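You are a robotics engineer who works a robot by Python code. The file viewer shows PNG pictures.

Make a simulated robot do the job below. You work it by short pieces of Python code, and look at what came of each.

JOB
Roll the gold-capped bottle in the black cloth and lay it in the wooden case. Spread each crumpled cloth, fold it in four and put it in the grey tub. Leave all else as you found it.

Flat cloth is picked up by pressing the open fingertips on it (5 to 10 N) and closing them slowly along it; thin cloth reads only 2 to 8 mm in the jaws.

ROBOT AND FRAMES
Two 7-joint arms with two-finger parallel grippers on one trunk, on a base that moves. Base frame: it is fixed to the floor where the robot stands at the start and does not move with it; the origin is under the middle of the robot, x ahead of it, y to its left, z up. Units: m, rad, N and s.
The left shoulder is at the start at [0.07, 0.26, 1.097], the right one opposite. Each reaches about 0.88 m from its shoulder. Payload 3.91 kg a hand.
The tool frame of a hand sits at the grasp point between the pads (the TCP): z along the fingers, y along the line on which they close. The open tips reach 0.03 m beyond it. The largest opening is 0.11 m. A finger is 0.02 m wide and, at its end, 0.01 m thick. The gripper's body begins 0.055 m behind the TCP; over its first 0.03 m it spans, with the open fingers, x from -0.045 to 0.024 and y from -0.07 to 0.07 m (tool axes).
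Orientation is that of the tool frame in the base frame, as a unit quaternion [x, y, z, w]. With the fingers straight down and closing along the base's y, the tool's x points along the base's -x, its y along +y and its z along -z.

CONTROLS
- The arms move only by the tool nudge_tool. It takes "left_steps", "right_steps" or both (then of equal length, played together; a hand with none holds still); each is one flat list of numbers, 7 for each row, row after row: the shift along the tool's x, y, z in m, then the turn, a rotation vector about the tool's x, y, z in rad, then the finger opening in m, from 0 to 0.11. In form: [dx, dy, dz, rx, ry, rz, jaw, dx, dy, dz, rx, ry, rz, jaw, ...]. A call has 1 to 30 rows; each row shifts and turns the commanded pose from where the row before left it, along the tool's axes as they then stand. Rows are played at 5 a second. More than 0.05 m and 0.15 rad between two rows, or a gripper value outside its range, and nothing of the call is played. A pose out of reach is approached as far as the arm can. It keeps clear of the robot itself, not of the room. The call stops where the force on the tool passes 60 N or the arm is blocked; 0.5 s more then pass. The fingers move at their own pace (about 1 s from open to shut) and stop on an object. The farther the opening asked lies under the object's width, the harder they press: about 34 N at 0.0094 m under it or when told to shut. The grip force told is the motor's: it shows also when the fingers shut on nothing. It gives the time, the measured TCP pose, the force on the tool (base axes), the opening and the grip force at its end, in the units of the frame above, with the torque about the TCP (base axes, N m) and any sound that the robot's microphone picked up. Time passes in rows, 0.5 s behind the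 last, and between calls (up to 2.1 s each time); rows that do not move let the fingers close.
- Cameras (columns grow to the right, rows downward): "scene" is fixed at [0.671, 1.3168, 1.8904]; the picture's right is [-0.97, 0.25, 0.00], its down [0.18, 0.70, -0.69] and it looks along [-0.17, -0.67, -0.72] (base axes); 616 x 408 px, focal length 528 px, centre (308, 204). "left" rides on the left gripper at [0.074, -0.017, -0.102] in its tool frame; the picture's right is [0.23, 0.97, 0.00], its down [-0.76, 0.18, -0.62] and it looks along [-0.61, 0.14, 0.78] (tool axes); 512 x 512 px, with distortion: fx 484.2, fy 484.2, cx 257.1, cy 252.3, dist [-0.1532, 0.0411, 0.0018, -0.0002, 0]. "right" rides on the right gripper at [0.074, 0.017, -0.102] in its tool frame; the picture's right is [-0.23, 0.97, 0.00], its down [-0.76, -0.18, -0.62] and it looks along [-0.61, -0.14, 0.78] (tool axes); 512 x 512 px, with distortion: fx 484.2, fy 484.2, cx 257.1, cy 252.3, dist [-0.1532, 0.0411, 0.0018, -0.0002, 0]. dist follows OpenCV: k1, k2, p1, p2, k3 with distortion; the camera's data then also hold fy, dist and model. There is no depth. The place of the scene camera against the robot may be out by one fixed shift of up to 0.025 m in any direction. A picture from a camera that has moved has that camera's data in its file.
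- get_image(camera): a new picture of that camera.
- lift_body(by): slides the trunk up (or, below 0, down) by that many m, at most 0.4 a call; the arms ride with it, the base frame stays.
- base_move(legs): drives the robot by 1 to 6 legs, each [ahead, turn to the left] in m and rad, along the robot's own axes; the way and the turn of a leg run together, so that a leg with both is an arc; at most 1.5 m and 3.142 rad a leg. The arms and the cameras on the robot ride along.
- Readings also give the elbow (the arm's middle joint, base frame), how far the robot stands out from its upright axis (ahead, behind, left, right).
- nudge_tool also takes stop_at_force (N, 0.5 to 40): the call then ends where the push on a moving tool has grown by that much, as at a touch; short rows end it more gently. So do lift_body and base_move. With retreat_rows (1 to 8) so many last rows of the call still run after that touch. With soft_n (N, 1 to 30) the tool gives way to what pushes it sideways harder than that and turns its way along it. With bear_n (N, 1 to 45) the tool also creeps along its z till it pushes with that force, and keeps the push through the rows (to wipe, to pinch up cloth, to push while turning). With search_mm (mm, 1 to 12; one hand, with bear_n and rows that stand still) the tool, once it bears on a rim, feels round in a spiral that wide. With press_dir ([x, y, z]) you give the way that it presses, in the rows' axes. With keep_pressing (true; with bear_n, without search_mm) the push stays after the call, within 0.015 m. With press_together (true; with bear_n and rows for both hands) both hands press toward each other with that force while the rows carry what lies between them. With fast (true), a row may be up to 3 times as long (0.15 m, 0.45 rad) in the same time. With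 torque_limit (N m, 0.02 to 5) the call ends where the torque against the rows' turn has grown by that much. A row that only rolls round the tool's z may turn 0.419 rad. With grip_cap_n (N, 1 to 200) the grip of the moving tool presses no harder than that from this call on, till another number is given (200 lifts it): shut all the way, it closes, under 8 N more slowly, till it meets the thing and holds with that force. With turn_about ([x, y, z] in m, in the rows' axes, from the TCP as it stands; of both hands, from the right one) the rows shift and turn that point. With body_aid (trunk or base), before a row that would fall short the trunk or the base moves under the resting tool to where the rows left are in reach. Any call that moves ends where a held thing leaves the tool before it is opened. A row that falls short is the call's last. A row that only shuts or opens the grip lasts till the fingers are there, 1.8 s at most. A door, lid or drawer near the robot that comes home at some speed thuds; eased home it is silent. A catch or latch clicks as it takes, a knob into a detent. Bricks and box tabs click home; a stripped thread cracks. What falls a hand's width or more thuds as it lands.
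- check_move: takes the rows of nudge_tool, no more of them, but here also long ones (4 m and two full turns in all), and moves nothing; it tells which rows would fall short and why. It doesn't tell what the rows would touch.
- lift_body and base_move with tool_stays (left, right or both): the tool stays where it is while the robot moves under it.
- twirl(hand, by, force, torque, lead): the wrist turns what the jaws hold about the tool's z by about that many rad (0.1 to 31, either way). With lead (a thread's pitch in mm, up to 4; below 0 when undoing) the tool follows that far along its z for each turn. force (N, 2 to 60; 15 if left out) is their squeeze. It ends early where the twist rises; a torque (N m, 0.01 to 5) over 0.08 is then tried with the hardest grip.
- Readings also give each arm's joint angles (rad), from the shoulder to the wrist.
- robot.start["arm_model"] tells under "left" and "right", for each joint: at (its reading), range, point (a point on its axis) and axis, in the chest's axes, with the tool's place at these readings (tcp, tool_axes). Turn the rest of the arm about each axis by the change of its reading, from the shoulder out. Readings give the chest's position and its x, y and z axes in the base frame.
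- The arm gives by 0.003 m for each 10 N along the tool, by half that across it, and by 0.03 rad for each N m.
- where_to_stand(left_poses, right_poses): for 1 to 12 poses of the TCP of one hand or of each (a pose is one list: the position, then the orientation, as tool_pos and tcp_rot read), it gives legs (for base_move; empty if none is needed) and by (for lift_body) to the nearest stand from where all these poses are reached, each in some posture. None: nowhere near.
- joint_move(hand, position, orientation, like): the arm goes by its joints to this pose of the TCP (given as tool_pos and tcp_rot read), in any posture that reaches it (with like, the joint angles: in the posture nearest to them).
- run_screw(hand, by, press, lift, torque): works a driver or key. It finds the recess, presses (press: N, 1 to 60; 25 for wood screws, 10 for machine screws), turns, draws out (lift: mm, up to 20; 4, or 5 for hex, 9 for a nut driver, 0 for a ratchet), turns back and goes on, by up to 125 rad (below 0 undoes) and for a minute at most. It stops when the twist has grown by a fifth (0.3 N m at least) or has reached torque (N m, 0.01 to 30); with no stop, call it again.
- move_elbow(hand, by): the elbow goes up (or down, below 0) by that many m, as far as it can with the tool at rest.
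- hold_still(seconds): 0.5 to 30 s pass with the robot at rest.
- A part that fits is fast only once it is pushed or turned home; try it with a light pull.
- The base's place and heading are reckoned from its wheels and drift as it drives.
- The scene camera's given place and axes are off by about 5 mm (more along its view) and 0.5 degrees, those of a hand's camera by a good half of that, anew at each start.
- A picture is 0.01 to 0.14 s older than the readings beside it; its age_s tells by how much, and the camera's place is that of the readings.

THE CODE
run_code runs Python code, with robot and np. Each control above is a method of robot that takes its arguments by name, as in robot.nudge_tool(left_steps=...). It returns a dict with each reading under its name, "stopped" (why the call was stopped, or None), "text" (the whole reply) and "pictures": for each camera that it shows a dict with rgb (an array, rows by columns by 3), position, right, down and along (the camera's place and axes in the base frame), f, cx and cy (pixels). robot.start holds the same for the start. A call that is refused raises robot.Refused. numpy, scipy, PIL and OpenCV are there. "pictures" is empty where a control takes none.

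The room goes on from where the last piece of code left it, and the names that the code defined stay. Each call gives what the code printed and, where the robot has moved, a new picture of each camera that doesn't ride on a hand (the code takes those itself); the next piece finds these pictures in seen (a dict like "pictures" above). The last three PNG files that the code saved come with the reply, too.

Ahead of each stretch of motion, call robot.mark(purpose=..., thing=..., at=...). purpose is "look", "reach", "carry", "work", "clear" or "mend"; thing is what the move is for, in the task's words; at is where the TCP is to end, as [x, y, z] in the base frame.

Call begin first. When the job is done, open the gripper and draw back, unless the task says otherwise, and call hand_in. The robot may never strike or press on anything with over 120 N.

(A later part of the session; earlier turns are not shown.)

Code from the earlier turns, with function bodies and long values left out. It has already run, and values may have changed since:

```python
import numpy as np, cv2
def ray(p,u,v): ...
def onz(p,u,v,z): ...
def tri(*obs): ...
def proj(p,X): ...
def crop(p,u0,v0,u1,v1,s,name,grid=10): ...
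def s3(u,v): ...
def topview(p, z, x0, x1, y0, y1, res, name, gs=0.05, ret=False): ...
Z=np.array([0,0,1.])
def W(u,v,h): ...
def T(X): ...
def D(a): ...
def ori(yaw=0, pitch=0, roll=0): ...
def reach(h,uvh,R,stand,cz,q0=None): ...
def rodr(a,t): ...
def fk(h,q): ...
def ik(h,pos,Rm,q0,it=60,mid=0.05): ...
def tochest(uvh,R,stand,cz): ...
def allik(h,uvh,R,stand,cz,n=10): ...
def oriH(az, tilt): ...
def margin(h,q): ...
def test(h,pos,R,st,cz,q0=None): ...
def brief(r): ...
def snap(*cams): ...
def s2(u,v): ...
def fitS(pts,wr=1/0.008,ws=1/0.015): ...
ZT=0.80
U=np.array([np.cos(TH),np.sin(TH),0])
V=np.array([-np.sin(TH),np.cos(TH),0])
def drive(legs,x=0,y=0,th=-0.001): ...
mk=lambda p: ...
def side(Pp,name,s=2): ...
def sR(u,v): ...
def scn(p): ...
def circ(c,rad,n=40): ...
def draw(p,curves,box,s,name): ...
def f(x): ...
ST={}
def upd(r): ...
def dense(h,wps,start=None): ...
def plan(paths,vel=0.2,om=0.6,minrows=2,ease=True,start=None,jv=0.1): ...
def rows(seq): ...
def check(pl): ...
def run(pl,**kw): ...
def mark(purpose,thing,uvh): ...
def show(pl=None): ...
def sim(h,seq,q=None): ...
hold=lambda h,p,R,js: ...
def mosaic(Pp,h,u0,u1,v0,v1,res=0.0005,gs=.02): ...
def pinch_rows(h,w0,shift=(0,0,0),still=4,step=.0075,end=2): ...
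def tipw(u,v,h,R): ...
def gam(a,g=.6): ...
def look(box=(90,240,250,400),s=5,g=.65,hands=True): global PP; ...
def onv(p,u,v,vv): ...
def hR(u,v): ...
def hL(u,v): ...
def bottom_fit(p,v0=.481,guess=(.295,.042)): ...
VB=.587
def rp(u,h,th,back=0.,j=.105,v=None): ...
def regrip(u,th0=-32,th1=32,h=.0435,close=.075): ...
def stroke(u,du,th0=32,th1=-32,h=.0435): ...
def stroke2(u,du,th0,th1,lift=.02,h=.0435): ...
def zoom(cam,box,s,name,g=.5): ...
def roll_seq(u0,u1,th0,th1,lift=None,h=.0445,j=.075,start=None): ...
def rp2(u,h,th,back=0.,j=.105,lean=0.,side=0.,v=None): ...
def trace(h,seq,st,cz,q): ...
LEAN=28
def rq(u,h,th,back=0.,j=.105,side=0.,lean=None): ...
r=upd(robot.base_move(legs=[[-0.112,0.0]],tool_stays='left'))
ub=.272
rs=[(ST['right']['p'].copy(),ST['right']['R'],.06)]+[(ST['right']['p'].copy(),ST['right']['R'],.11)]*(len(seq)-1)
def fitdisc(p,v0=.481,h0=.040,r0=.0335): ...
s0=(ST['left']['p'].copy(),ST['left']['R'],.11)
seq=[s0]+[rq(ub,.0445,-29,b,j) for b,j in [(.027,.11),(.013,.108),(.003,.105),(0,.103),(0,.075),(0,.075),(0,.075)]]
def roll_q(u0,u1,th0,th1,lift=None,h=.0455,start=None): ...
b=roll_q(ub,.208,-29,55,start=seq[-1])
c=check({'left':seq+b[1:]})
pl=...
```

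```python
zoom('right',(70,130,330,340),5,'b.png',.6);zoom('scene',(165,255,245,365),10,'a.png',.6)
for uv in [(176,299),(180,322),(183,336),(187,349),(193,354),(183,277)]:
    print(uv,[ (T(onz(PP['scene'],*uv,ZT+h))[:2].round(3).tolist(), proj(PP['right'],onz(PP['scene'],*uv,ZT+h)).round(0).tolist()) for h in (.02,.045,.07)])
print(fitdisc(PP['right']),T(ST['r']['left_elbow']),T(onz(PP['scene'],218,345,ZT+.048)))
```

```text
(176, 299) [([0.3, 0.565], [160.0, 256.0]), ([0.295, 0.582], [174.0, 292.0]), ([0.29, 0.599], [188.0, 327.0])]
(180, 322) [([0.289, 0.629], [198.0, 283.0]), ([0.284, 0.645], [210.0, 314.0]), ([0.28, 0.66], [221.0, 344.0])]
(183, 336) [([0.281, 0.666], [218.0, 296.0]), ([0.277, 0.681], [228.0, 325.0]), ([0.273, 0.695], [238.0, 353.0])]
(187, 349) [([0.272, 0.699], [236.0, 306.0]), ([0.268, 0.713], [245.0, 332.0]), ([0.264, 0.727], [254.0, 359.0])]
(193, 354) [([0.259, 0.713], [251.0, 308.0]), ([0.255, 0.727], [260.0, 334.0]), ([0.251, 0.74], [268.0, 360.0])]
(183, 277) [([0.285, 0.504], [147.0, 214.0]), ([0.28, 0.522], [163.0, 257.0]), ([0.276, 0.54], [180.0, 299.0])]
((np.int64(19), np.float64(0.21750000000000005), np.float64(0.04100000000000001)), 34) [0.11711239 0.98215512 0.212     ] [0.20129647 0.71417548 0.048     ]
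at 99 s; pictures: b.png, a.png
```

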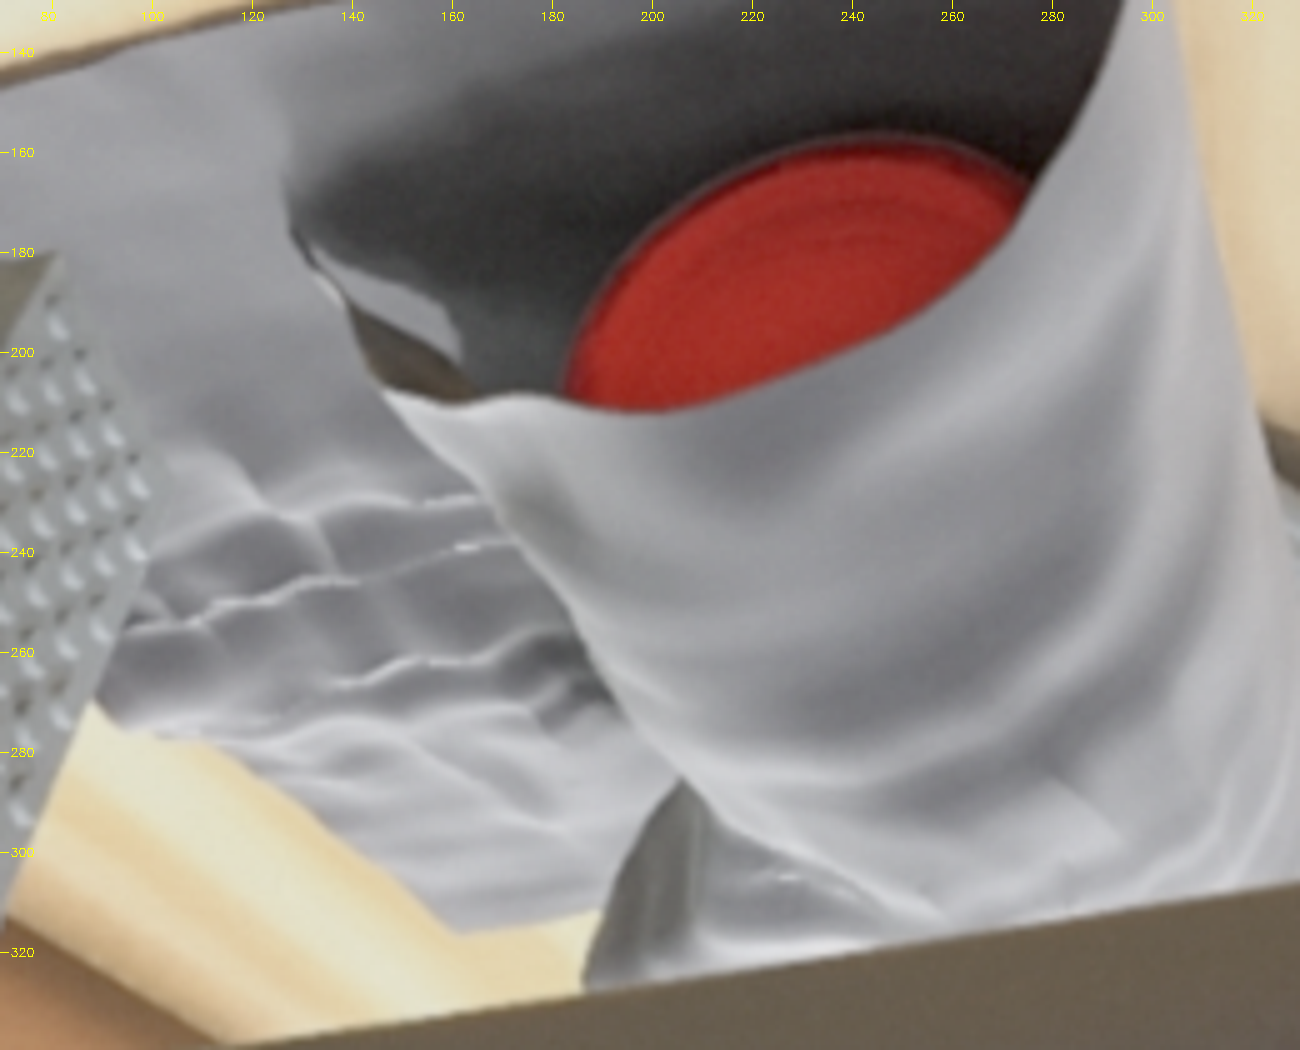

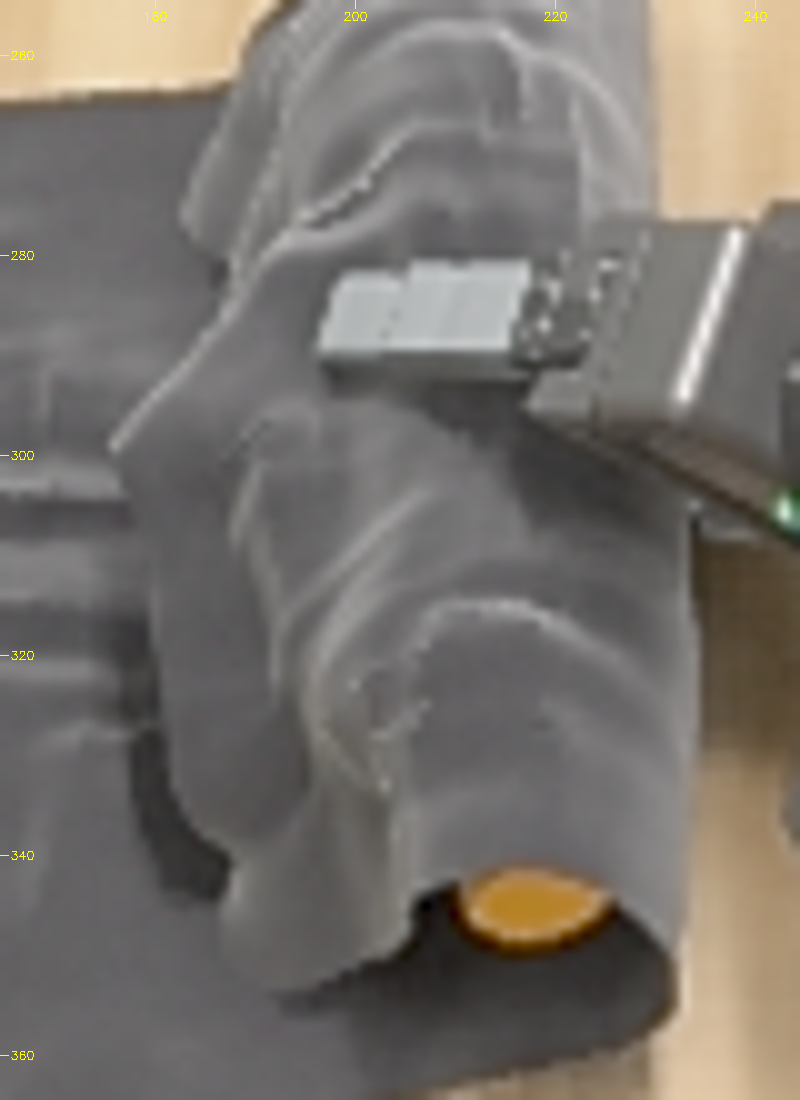

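```python
a=roll_q(.208,.224,55,32,h=.046)
ub=.225
seq=a+[rq(ub,.046,32,0,.092),rq(ub,.046,32,0,.10)]
def rv(u,h,th,back,j,v,side=0.): return rp2(u,h,th,back+.003,j,LEAN,side,v)
for s_ in [.05,.17,.31,.45,.59,.73,.86,.96,1]:
    seq.append(rv(ub,.0455,32-54*s_,-.002*s_,.104,VB+(.603-VB)*s_))
seq+=[rv(ub,.0455,-22,-.002,.075,.603)]*3
b=[seq[-1]]+[rv(ub+.0095*s_,.0465,-22-13*s_,-.002,.075,.603) for s_ in (.25,.7,1)]
c=check({'left':seq+b[1:]});print(len(seq),c)
if 'short' not in c:
    mark('mend','black cloth',b[-1][0]);pl={'left':seq};run(pl);show(pl)
    if not ST['r']['stopped'] and .08<ST['left']['w']<.095:
        b[0]=(ST['left']['p'].copy(),ST['left']['R'],.075);pl={'left':b};run(pl);show(pl);ub+=.0095
    look((120,250,250,390),6,.55);print(fitdisc(PP['right']))
```

```text
20 left hand would fall short: row 2 (row 2: the arm can't take that pose from this posture; short by 0.004 m and 0.07 rad; another posture of the arm reaches the last pose; with body_aid the robot looks for a place from which the rows are in reach)
at 99 s; pictures: scene
```

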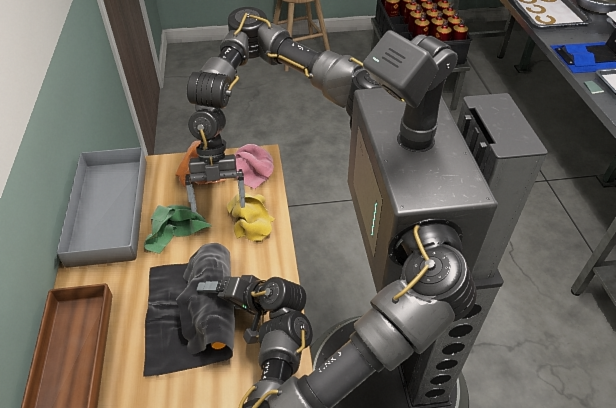

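```python
CMD={'left':pl['left'][-1]} if False else {}
last=roll_q(.272,.208,-29,55)[-1]
def rqn(u,th,h=.046):
    t=np.radians(abs(th)); need=max(0,.053*np.sin(t)+.010*np.cos(t)+.006-h); return rq(u,h+need,th,0,.075)
a=[last]+[rqn(.208+.016*s_,55-23*s_) for s_ in (.06,.2,.36,.52,.68,.84,.95,1)]
seq=a+seq[len(roll_q(.208,.224,55,32,h=.046)):]
c=check({'left':seq+b[1:]});print(len(seq),c)
if 'short' not in c:
    mark('mend','black cloth',b[-1][0]);pl={'left':seq};run(pl);show(pl)
    if not ST['r']['stopped'] and .08<ST['left']['w']<.095:
        pl={'left':b};run(pl);show(pl);ub+=.0095
    look((120,250,250,390),6,.55);print(fitdisc(PP['right']))
```

```text
23 every row is in reach
stop: None t 104.8 chest z 1.168 []
  left [0.2345 0.6145 0.0633] F [ 2.1 -0.5  0.4] w 0.0842 31.0 q [ 1.59  0.32 -1.91  1.51 -0.87  0.56  1.41] err [ 1.8  0.7 -1. ] mm 1.6 deg
  right [0.1883 0.3543 0.1352] F [ 0.7  0.  -0.2] w 0.11 0.1 q [ 1.72  0.87 -1.74  2.13 -1.05  0.18  1.29] 
stop: None t 106.4 chest z 1.1679 []
  left [0.2477 0.6139 0.0606] F [ 0.1  0.8 -0.4] w 0.084 29.8 q [ 1.57  0.2  -1.99  1.21 -0.95  0.9   1.32] err [ 1.6  0.1 -2.5] mm 1.6 deg
  right [0.1884 0.3545 0.1352] F [0.8 0.  0. ] w 0.11 0.2 q [ 1.72  0.87 -1.74  2.13 -1.05  0.18  1.29] 
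((np.int64(21), np.float64(0.23400000000000007), np.float64(0.038000000000000006)), 37)
at 106 s; pictures: scene, h.png, a.png
```

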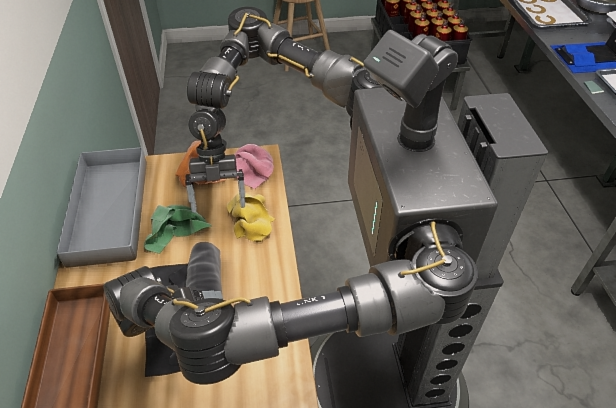

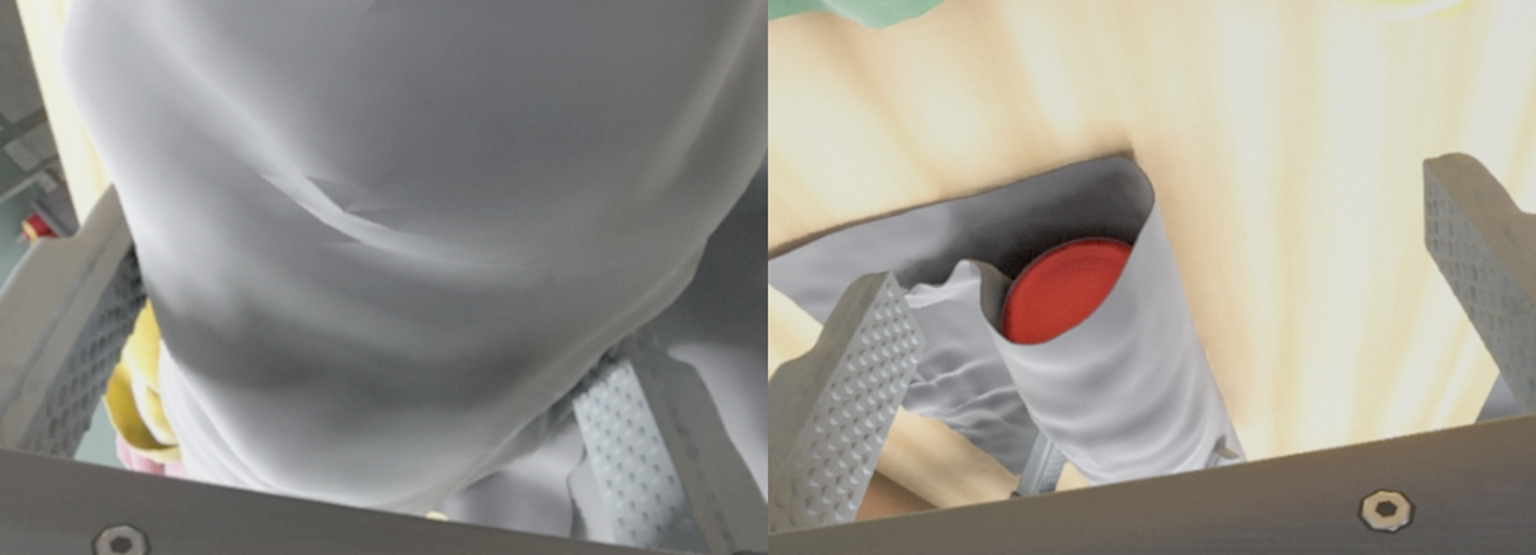

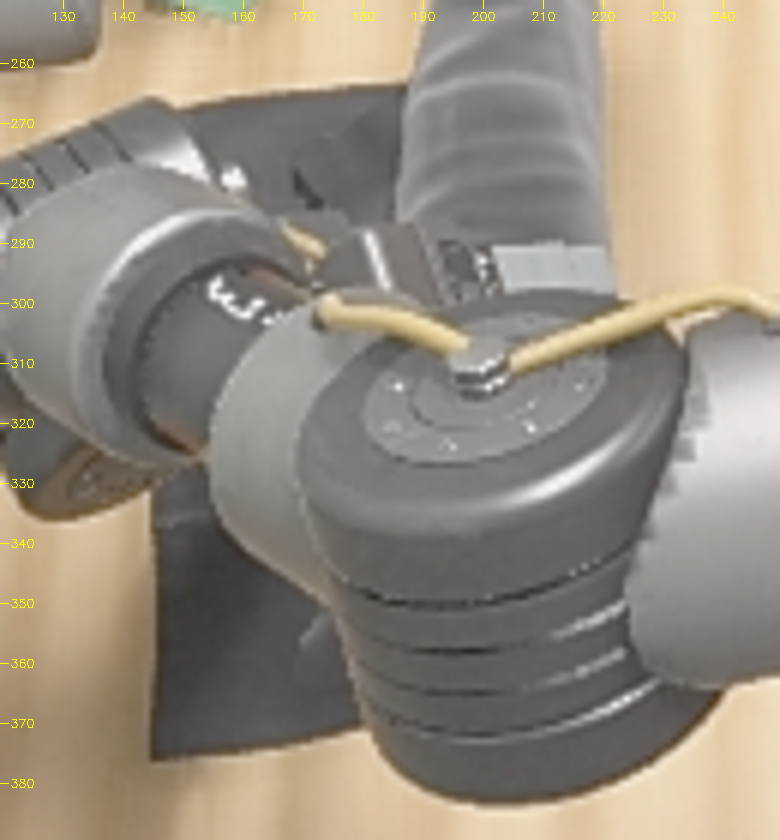

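```python
def swing_back(u,th0,th1,v0,v1,h=.045):
    seq=[(ST['left']['p'].copy(),ST['left']['R'],.075),rv(u,h,th0,0,.091,v0,-.001),rv(u,h,th0,0,.10,v0,-.003),rv(u,h,th0,.004,.10,v0,-.003),rv(u,h,th0,.018,.102,v0,-.002)]
    for s_,b in zip([.05,.17,.30,.43,.56,.69,.82,.94,1],[.032,.042,.046,.048,.048,.048,.047,.045,.042]):
        seq.append(rv(u,h,th0+(th1-th0)*s_,b,.11,v0+(v1-v0)*s_,-.004*s_))
    return seq
pl={'left':swing_back(ub,-34,29,.603,.592)};c=check(pl);print(c)
if 'short' not in c:
    mark('reach','gold-capped bottle',rv(ub,.045,29,0,0,.592)[0]);run(pl);show(pl)
    look((120,240,250,390),6,.55);print(fitdisc(PP['right']))
```

```text
every row is in reach
stop: None t 109.7 chest z 1.1676 []
  left [0.2019 0.6232 0.0958] F [-0.1  0.  -0.2] w 0.1097 0.1 q [ 1.65  0.46 -1.94  2.25 -0.76 -0.67  1.42] err [-0.4 -0.3  1. ] mm 0.2 deg
  right [0.188  0.3545 0.1354] F [ 0.6 -0.3  0.1] w 0.11 0.0 q [ 1.72  0.87 -1.74  2.13 -1.05  0.18  1.29] 
((np.int64(20), np.float64(0.23050000000000007), np.float64(0.03900000000000001)), 37)
at 110 s; pictures: scene, h.png, a.png
```

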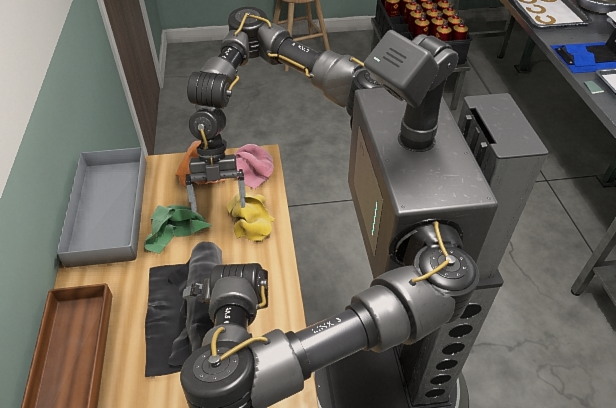

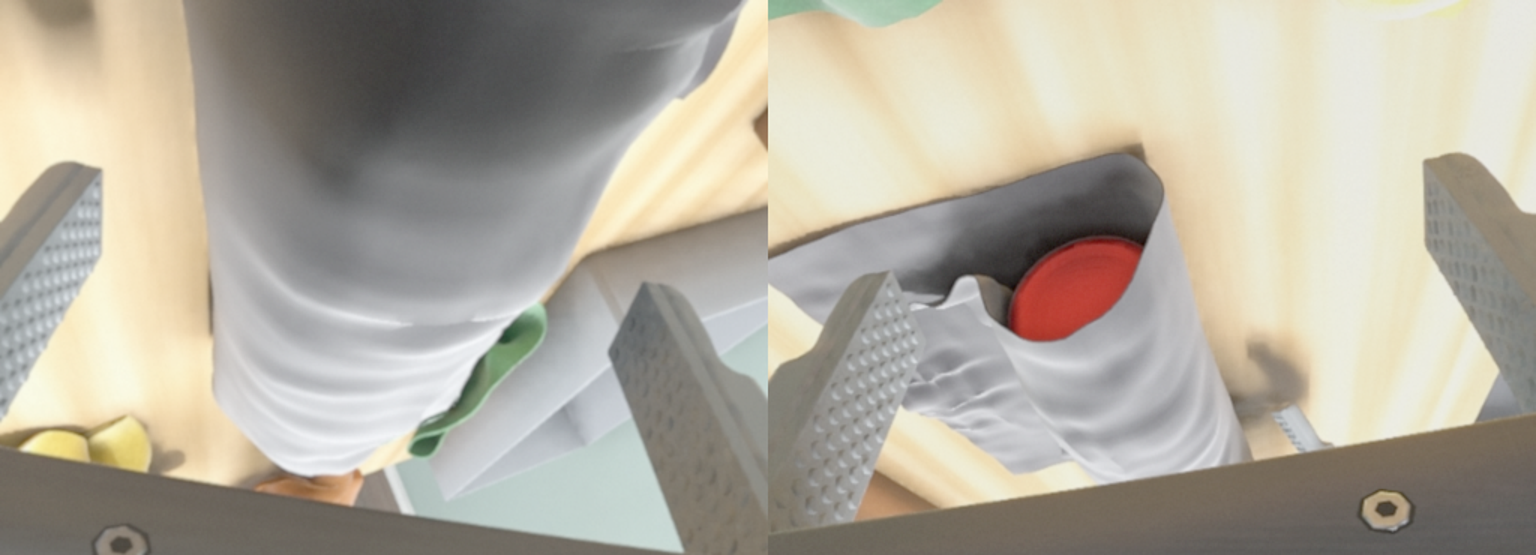

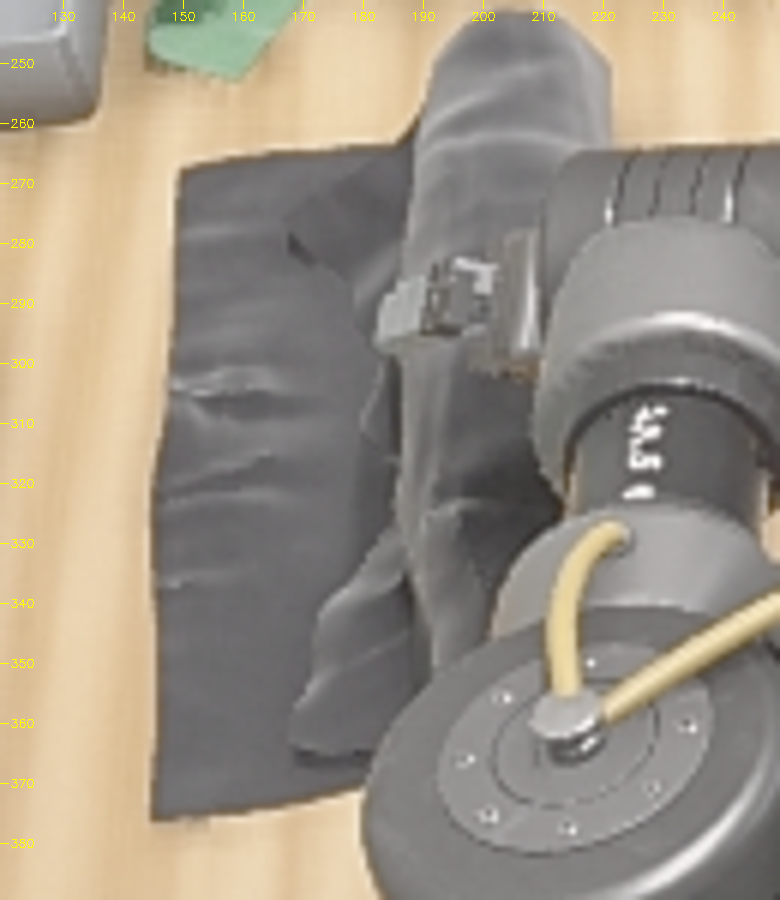

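```python
ub=.231;VG=.592
def grip_in(u,th,h=.045,deep=0.):
    return [(ST['left']['p'].copy(),ST['left']['R'],.11)]+[rv(u,h,th,b-deep,j,VG,sd) for b,j,sd in [(.03,.11,-.004),(.015,.11,-.004),(.004,.11,-.003),(0,.104,-.002),(0,.09,-.001),(0,.075,0),(0,.075,0),(0,.075,0)]]
def true_roll(u0,th0,th1,start,k=.96,h=.0455):
    n=int(np.ceil(abs(th1-th0)/7.8))+2
    wt=np.ones(n);wt[0]=wt[-1]=.35;wt[1]=wt[-2]=.75;ss=np.cumsum(wt)/wt.sum();du=k*.0425*np.radians(th0-th1)
    return [start]+[rv(u0+du*s_,h,th0+(th1-th0)*s_,0,.075,VG) for s_ in ss],u0+du
g=grip_in(ub,29);b,ub2=true_roll(ub,29,-34,g[-1]);c=check({'left':g+b[1:]});print(c)
if 'short' not in c:
    pl={'left':g};run(pl);show(pl);print(fitdisc(snap('right')['right']))
    if not ST['r']['stopped'] and .08<ST['left']['w']<.095:
        mark('work','gold-capped bottle',b[-1][0]);pl={'left':b};run(pl);show(pl);ub=ub2
    look((120,240,250,390),6,.55);print(fitdisc(PP['right']))
```

```text
every row is in reach
stop: None t 112.1 chest z 1.1682 []
  left [0.2198 0.6038 0.0643] F [-1.6  0.5  0.1] w 0.0835 29.4 q [ 1.57  0.41 -1.95  2.12 -0.68 -0.66  1.31] err [-0.5  0.1 -0. ] mm 0.5 deg
  right [0.1879 0.3544 0.1354] F [ 0.8 -0.2  0.2] w 0.11 0.0 q [ 1.71  0.87 -1.75  2.13 -1.05  0.18  1.29] 
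((np.int64(20), np.float64(0.23200000000000007), np.float64(0.038000000000000006)), 36)
stop: None t 114.7 chest z 1.1687 []
  left [0.2893 0.6042 0.0645] F [2.2 0.6 1.1] w 0.0835 29.5 q [ 1.58  0.08 -2.07  0.96 -0.97  1.02  1.22] err [1.1 0.5 0.7] mm 0.5 deg
  right [0.1886 0.3542 0.1354] F [ 0.8  0.2 -0.2] w 0.11 0.1 q [ 1.71  0.87 -1.75  2.12 -1.05  0.18  1.29] 
((np.int64(16), np.float64(0.2715000000000001), np.float64(0.038000000000000006)), 31)
at 115 s; pictures: scene, h.png, a.png
```

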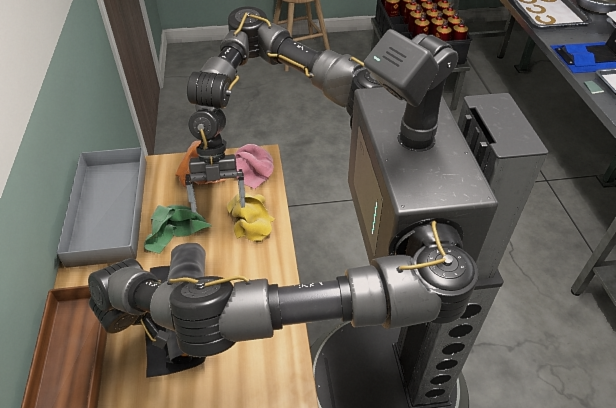

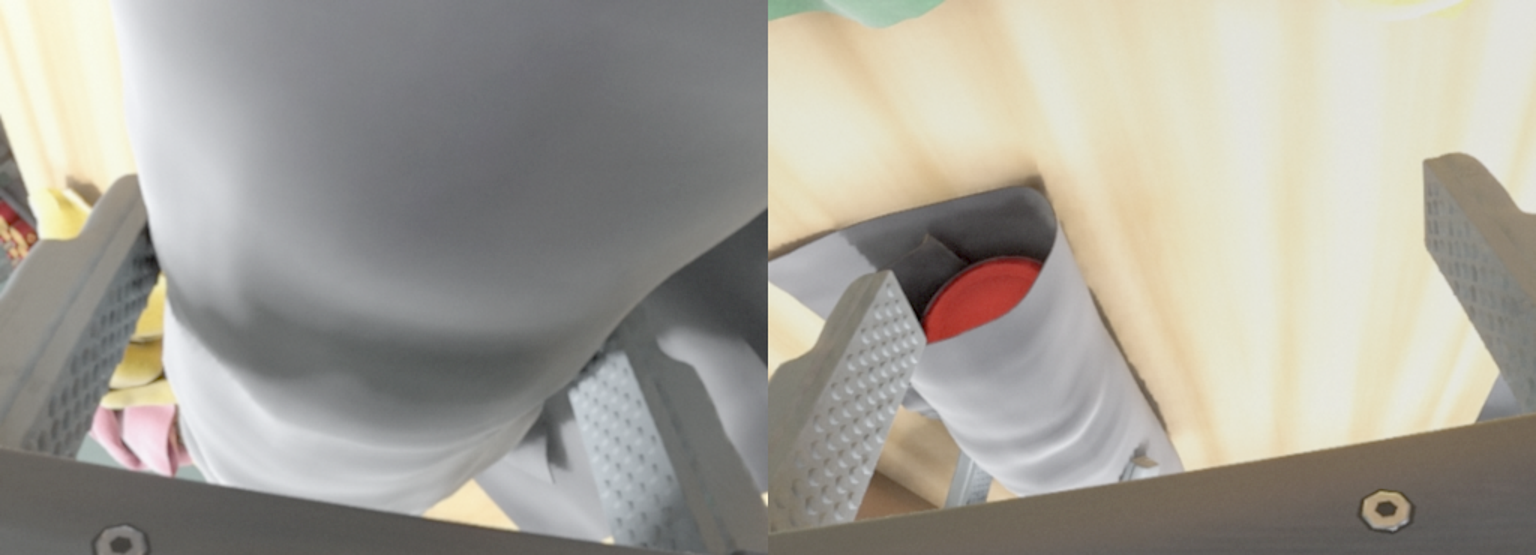

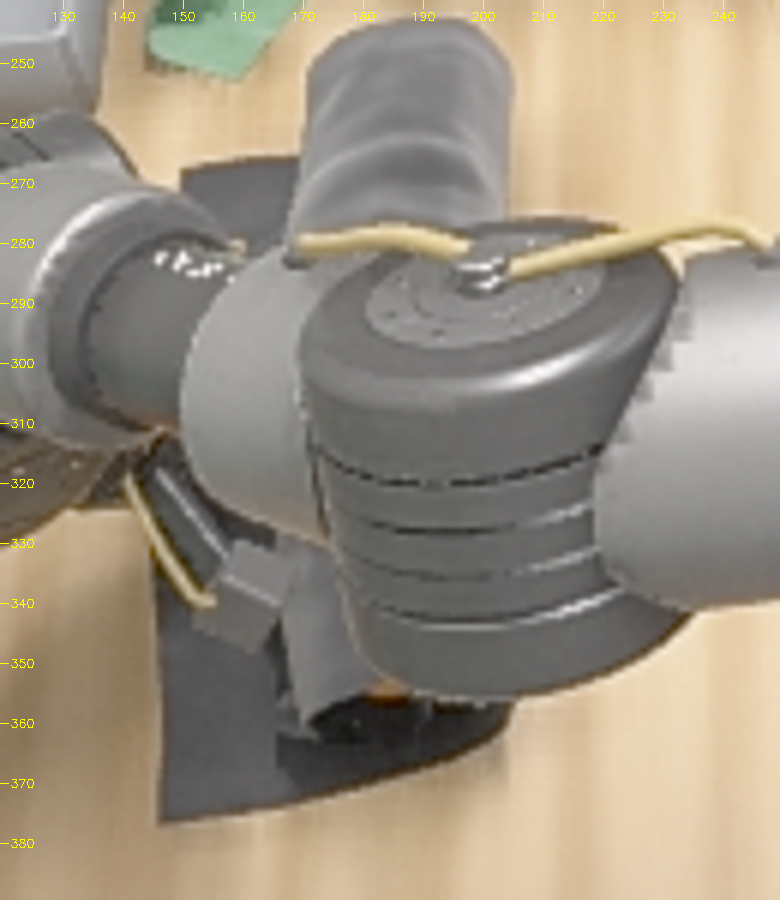

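```python
mark('reach','gold-capped bottle',rv(ub,.045,29,0,0,VG)[0])
r=upd(robot.base_move(legs=[[0.103,0.0]],tool_stays='left'));show();print(T([*r['robot x, y, heading'][:2],ZT]),ub)
pl={'left':swing_back(ub,-34,29,VG,VG)};c=check(pl);print(c)
if 'short' not in c:
    run(pl);show(pl)
    look((120,240,250,390),6,.55);print(fitdisc(PP['right']))
```

```text
stop: None t 117.5 chest z 1.1684 []
  left [0.2892 0.6043 0.0643] F [ 2.2 -0.7  0.2] w 0.0835 30.1 q [ 1.51  0.33 -1.81  1.57 -0.96  0.61  1.49] 
  right [0.292  0.3543 0.1355] F [ 0.7 -0.1 -0.3] w 0.11 0.1 q [ 1.71  0.87 -1.75  2.12 -1.05  0.18  1.29] 
[-0.15832679  0.56819378  0.        ] 0.2758619430932623
every row is in reach
stop: None t 121.0 chest z 1.165 []
  left [0.244  0.6233 0.0939] F [ 0.3 -0.1 -0.2] w 0.1094 0.0 q [ 1.6   0.37 -1.88  2.45 -1.03 -0.84  1.74] err [ 0.3 -0.1 -0.9] mm 0.2 deg
  right [0.2919 0.3544 0.1355] F [0.7 0.3 0. ] w 0.11 0.1 q [ 1.72  0.87 -1.74  2.13 -1.05  0.18  1.3 ] 
((np.int64(22), np.float64(0.25750000000000006), np.float64(0.04000000000000001)), 40)
at 121 s; pictures: scene, h.png, a.png
```

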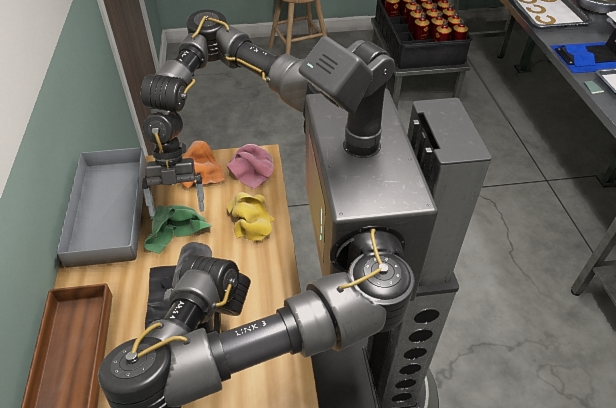

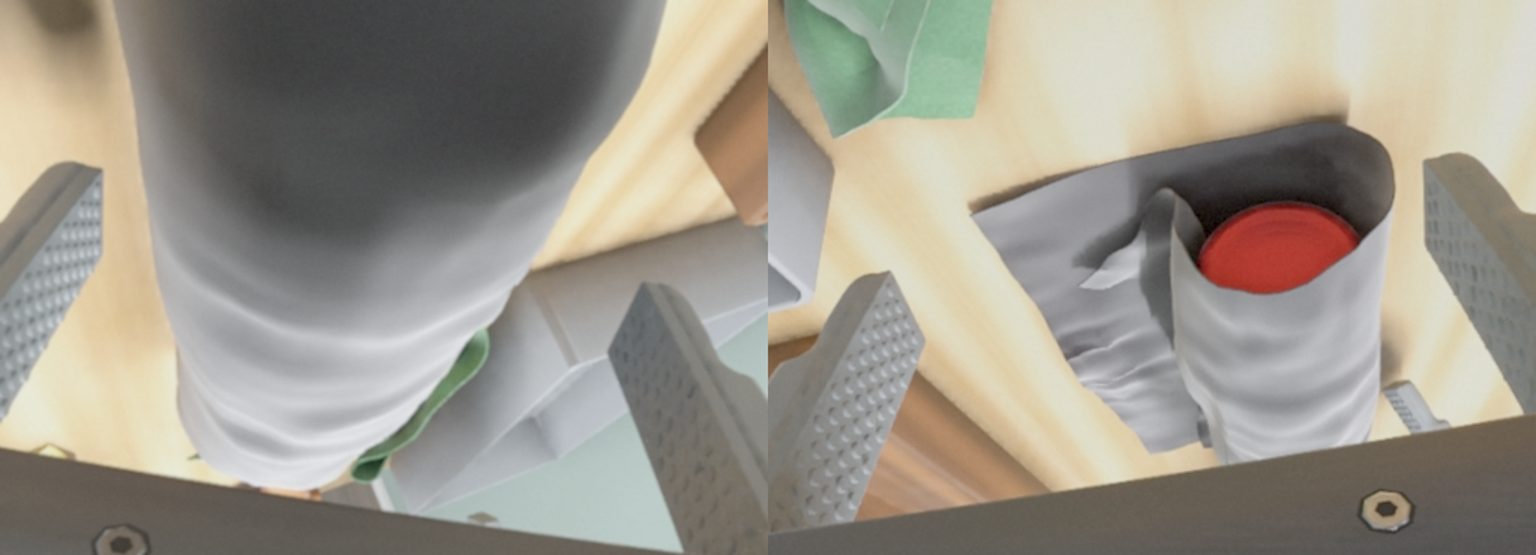

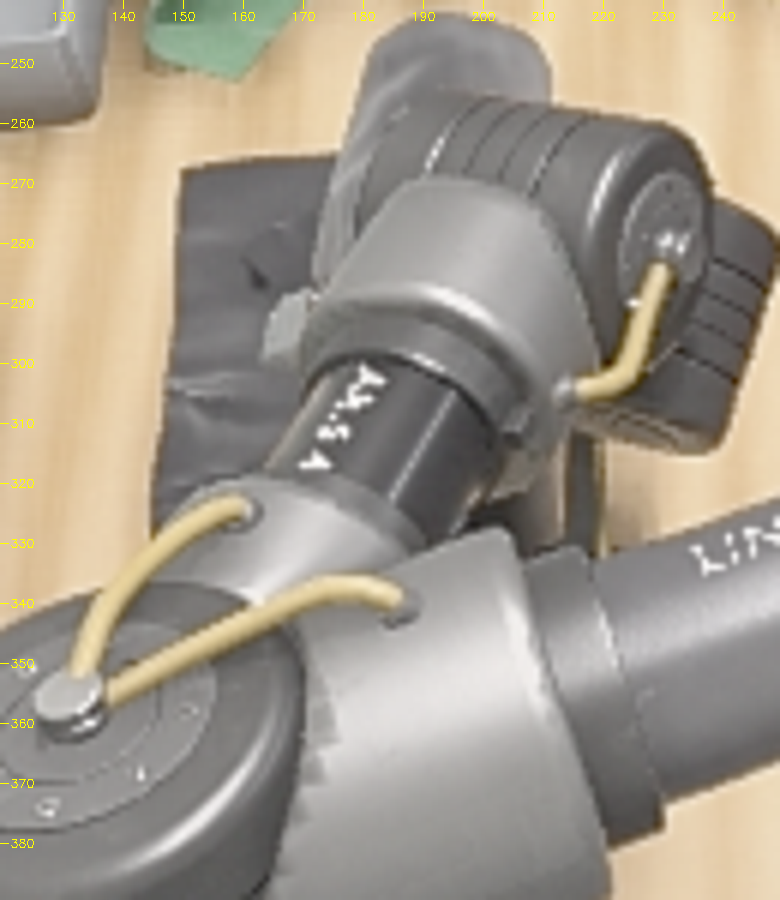

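```python
def side_u(p,uvs,sgn=1,r=.0425,h=.043):
    o=[]
    for uv in uvs:
        c,d=ray(p,*uv);c=T(c);d=np.array([d@U,d@V,d@Z]);t=(h-c[2])/d[2];q=c+d*t
        o.append((round(q[1],3),round(q[0]+sgn*r*np.hypot(d[0],d[2])/abs(d[2]),4)))
    return o
print(side_u(PP['left'],[hL(*uv) for uv in [(118,5),(135,100),(150,220),(170,320)]]))
print(side_u(PP['right'],[hR(*uv) for uv in [(1384,290),(1380,370),(1372,430)]]))
ub=.261
g=grip_in(ub,29);b,ub2=true_roll(ub,29,-35,g[-1]);print(check({'left':g+b[1:]}))
```

```text
[(np.float64(0.66), np.float64(0.2579)), (np.float64(0.64), np.float64(0.2587)), (np.float64(0.605), np.float64(0.2584)), (np.float64(0.558), np.float64(0.2598))]
[(np.float64(0.504), np.float64(0.2629)), (np.float64(0.581), np.float64(0.2596)), (np.float64(0.664), np.float64(0.2584))]
every row is in reach
at 121 s; pictures: scene
```

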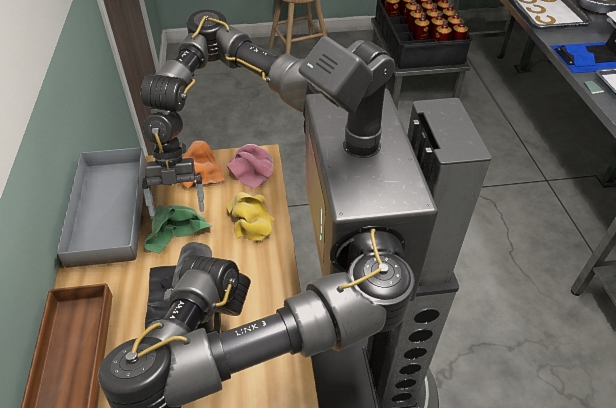

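```python
ub=.260
g=grip_in(ub,29);g.insert(1,rv(ub+.004,.045,29,.04,.11,VG,-.004));b,ub2=true_roll(ub,29,-35,g[-1],k=.98);c=check({'left':g+b[1:]});print(c)
if 'short' not in c:
    mark('reach','gold-capped bottle',g[-1][0]);pl={'left':g};run(pl);show(pl);print(fitdisc(snap('right')['right']))
    if not ST['r']['stopped'] and .08<ST['left']['w']<.095:
        mark('work','gold-capped bottle',b[-1][0]);pl={'left':b};run(pl);show(pl);ub=ub2
    look((120,240,250,390),6,.55);print(fitdisc(PP['right']))
```

```text
every row is in reach
stop: None t 123.1 chest z 1.165 []
  left [0.2493 0.6039 0.0641] F [-1.3 -0.4 -0.1] w 0.0834 28.7 q [ 1.49  0.35 -1.86  2.35 -0.98 -0.87  1.62] err [-0.   0.2 -0.2] mm 0.3 deg
  right [0.2921 0.3543 0.1355] F [0.7 0.1 0. ] w 0.11 0.0 q [ 1.72  0.87 -1.74  2.13 -1.05  0.18  1.3 ] 
((np.int64(22), np.float64(0.26050000000000006), np.float64(0.04000000000000001)), 39)
stop: None t 125.7 chest z 1.1692 []
  left [0.3201 0.6045 0.0639] F [ 1.   0.3 -0.9] w 0.0834 28.0 q [ 1.49  0.28 -1.79  1.38 -1.06  0.7   1.35] err [0.9 0.8 0.3] mm 0.5 deg
  right [0.2921 0.3546 0.1355] F [0.9 0.1 0.1] w 0.11 0.1 q [ 1.71  0.87 -1.75  2.12 -1.05  0.18  1.29] 
((np.int64(22), np.float64(0.30200000000000016), np.float64(0.04300000000000001)), 39)
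at 126 s; pictures: scene, h.png, a.png
```

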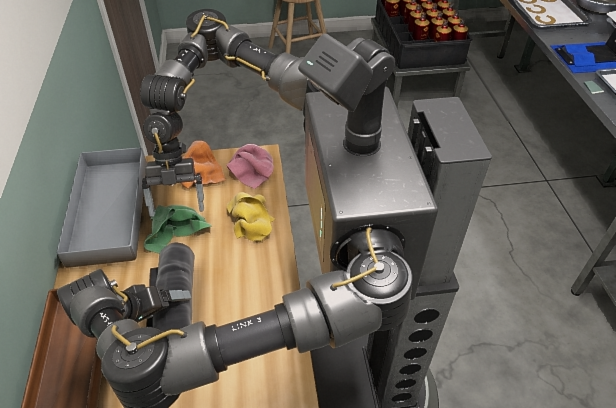

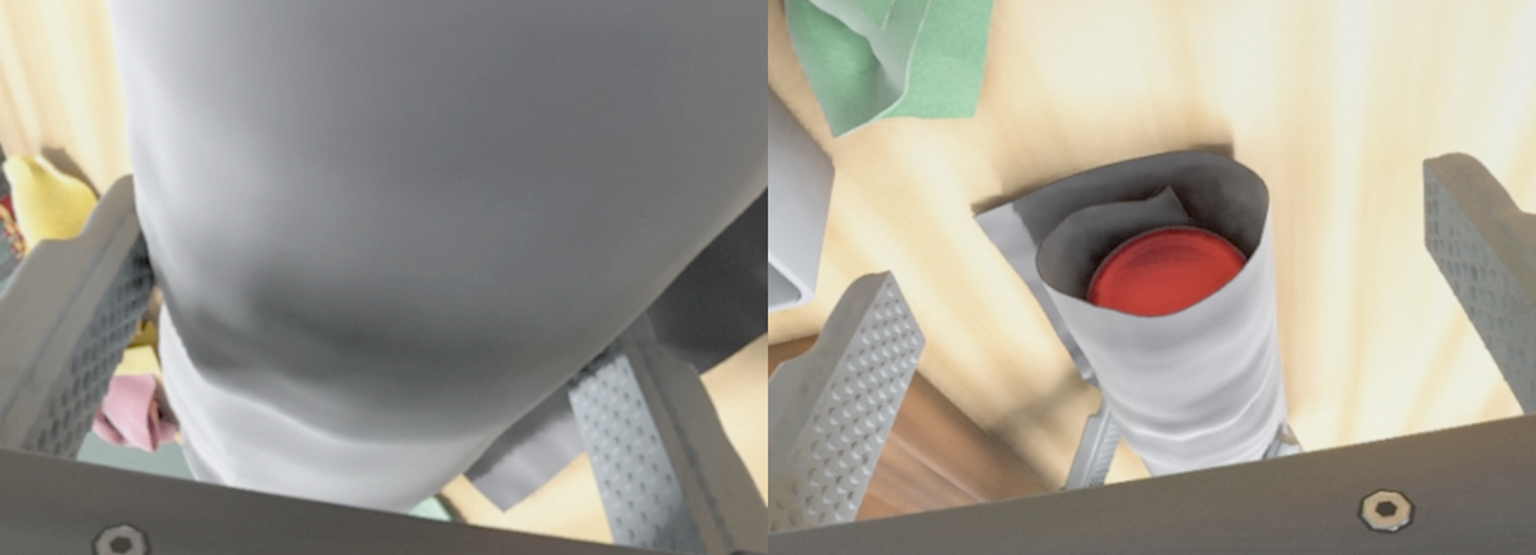

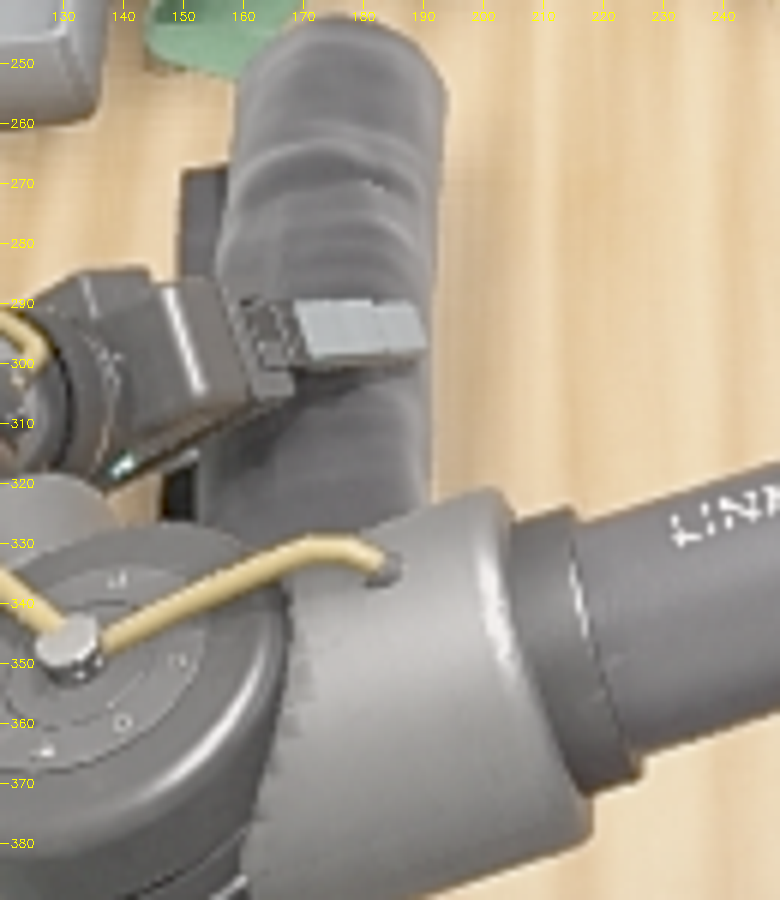

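```python
seq=swing_back(ub,-35,29,VG,VG)
n=len(seq)
seq=seq[:5]+[(p+np.array([-.008*(i+1)/(n-5),0,0]),R,j) for i,(p,R,j) in enumerate(seq[5:])]
pl={'left':seq};c=check(pl);print(c)
if 'short' not in c:
    mark('reach','gold-capped bottle',rv(ub,.045,29,0,0,VG)[0]);run(pl);show(pl)
    look((120,240,250,390),6,.55);print(fitdisc(PP['right']))
    robot.get_image(camera='right');print(fitdisc(snap('right')['right']))
```

```text
every row is in reach
stop: None t 128.8 chest z 1.1689 []
  left [0.265  0.6229 0.0948] F [-0.3 -0.3  0. ] w 0.11 0.1 q [ 1.56  0.43 -1.82  2.38 -0.99 -0.78  1.6 ] err [-1.4 -0.6 -0. ] mm 0.3 deg
  right [0.292  0.3543 0.1355] F [ 0.8 -0.2  0. ] w 0.11 0.0 q [ 1.71  0.87 -1.75  2.12 -1.05  0.18  1.29] 
((np.int64(22), np.float64(0.30700000000000016), np.float64(0.04100000000000001)), 39)
((np.int64(22), np.float64(0.3065000000000001), np.float64(0.04100000000000001)), 39)
at 129 s; pictures: scene, h.png, a.png
```

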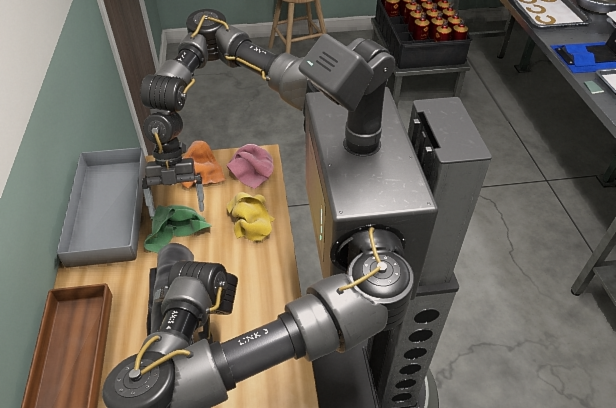

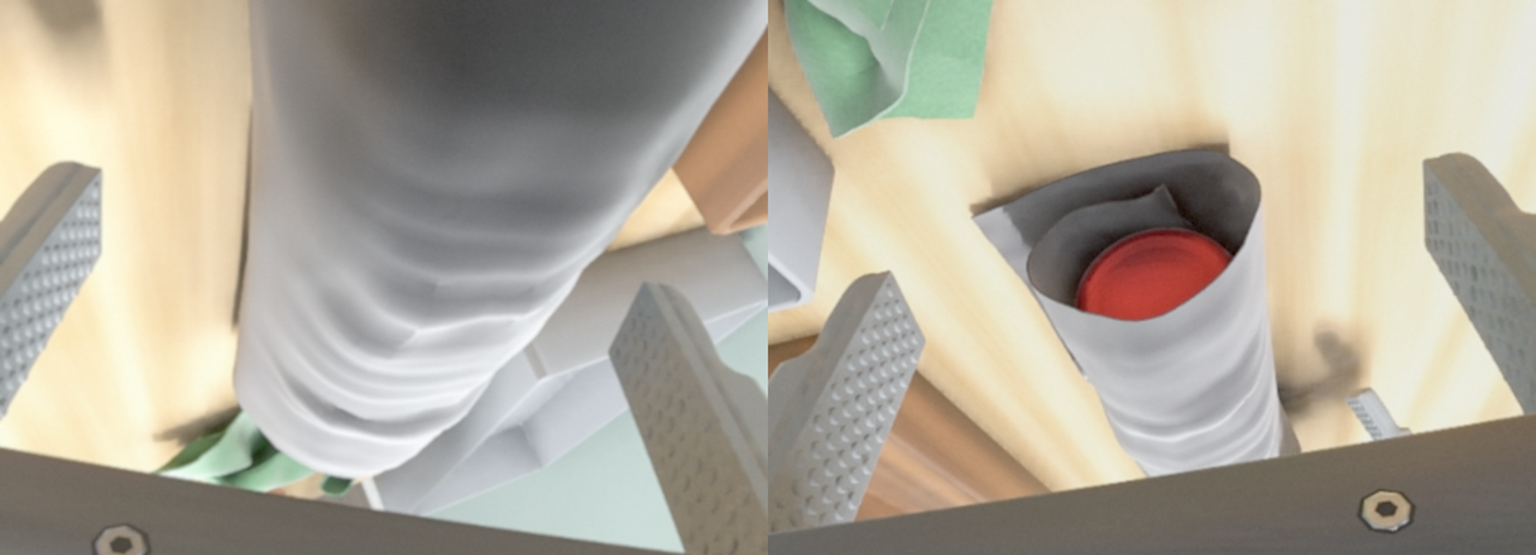

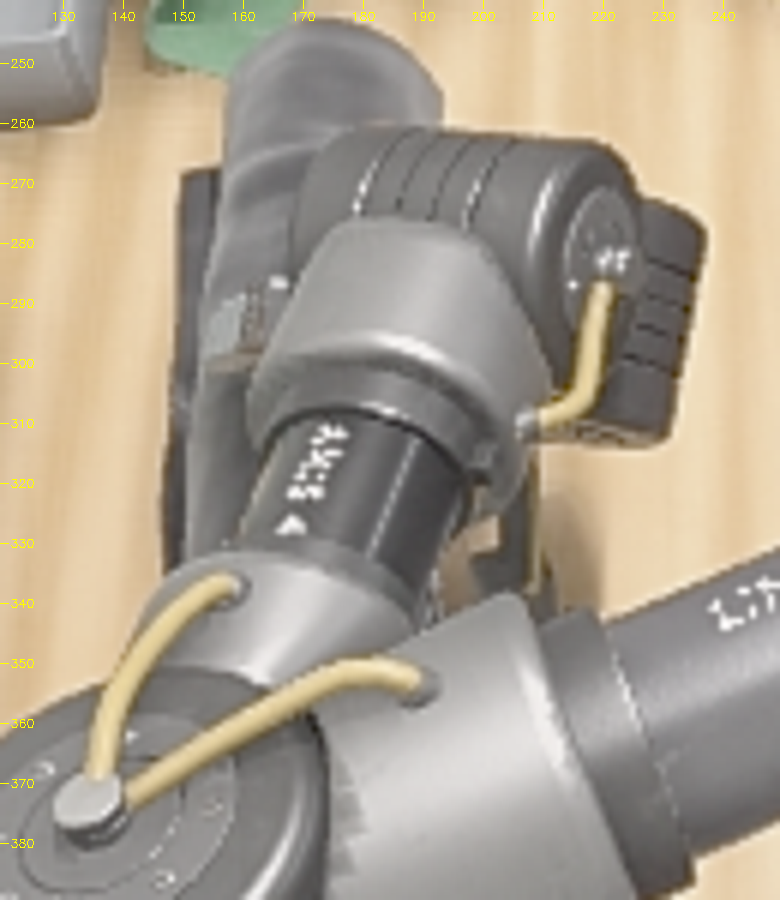

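```python
print(side_u(PP['left'],[hL(*uv) for uv in [(250,5),(250,100),(247,220),(238,320)]]))
print(side_u(PP['right'],[hR(*uv) for uv in [(1266,290),(1275,370),(1280,430)]]))
ub=.309
def grip_in2(u,th,deep=0.,h=.0452):
    s0=(ST['left']['p'].copy(),ST['left']['R'],.11)
    return [s0]+[rv(u,h,th,b-deep,j,VG,sd) for b,j,sd in [(.04,.11,-.002),(.028,.11,-.002),(.015,.108,-.001),(.004,.104,0),(0,.10,0),(0,.09,0),(0,.075,0),(0,.075,0),(0,.075,0)]]
g=grip_in2(ub,33);b,ub2=true_roll(ub,33,-38,g[-1],k=.6,h=.0465);c=check({'left':g+b[1:]});print(c,ub2)
```

```text
[(np.float64(0.655), np.float64(0.3015)), (np.float64(0.634), np.float64(0.3026)), (np.float64(0.595), np.float64(0.3035)), (np.float64(0.545), np.float64(0.302))]
[(np.float64(0.488), np.float64(0.3079)), (np.float64(0.559), np.float64(0.3084)), (np.float64(0.638), np.float64(0.3099))]
every row is in reach 0.34059918610735734
at 129 s; pictures: scene
```

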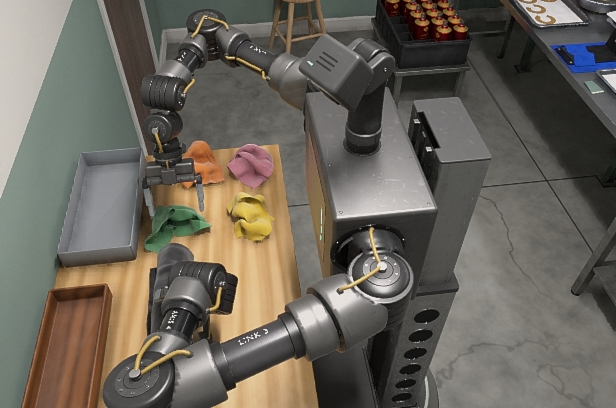

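```python
def grip_in2(u,th,deep=0.,h=.0452):
    s0=(ST['left']['p'].copy(),ST['left']['R'],.11)
    return [s0]+[rv(u,h,th,b-deep,j,VG,sd) for b,j,sd in [(.038,.11,-.003),(.024,.11,-.003),(.011,.11,-.003),(.002,.108,-.002),(0,.10,-.001),(0,.09,0),(0,.075,0),(0,.075,0),(0,.075,0)]]
g=grip_in2(ub,31);b,ub2=true_roll(ub,31,-38,g[-1],k=.6,h=.0465);c=check({'left':g+b[1:]});print(c,ub2)
if 'short' not in c:
    pl={'left':g};run(pl);show(pl);print(fitdisc(snap('right')['right']))
    if not ST['r']['stopped'] and .08<ST['left']['w']<.095:
        mark('work','gold-capped bottle',b[-1][0]);pl={'left':b};run(pl);show(pl);ub=ub2
    look((100,240,230,390),6,.55);print(fitdisc(PP['right']))
```

```text
every row is in reach 0.3397090681888402
stop: None t 131.1 chest z 1.1689 []
  left [0.2977 0.6034 0.0647] F [-1.1  0.   2. ] w 0.0838 29.7 q [ 1.43  0.43 -1.78  2.21 -0.88 -0.79  1.34] err [ 0.  -0.3  0.6] mm 0.3 deg
  right [0.2916 0.3543 0.1356] F [ 0.9 -0.4 -0.1] w 0.11 0.1 q [ 1.71  0.87 -1.75  2.12 -1.05  0.18  1.29] 
((np.int64(22), np.float64(0.31000000000000016), np.float64(0.04200000000000001)), 38)
stop: None t 133.6 chest z 1.1669 []
  left [0.3552 0.6042 0.0646] F [2.7 0.6 0.7] w 0.0832 27.8 q [ 1.52  0.15 -1.87  1.08 -1.17  0.89  1.18] err [1.9 0.4 0.7] mm 0.3 deg
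  right [0.2922 0.3544 0.1355] F [ 0.5 -0.1 -0.1] w 0.11 0.0 q [ 1.72  0.87 -1.74  2.13 -1.05  0.18  1.29] 
((np.int64(21), np.float64(0.33450000000000013), np.float64(0.04100000000000001)), 37)
at 134 s; pictures: scene, h.png, a.png
```

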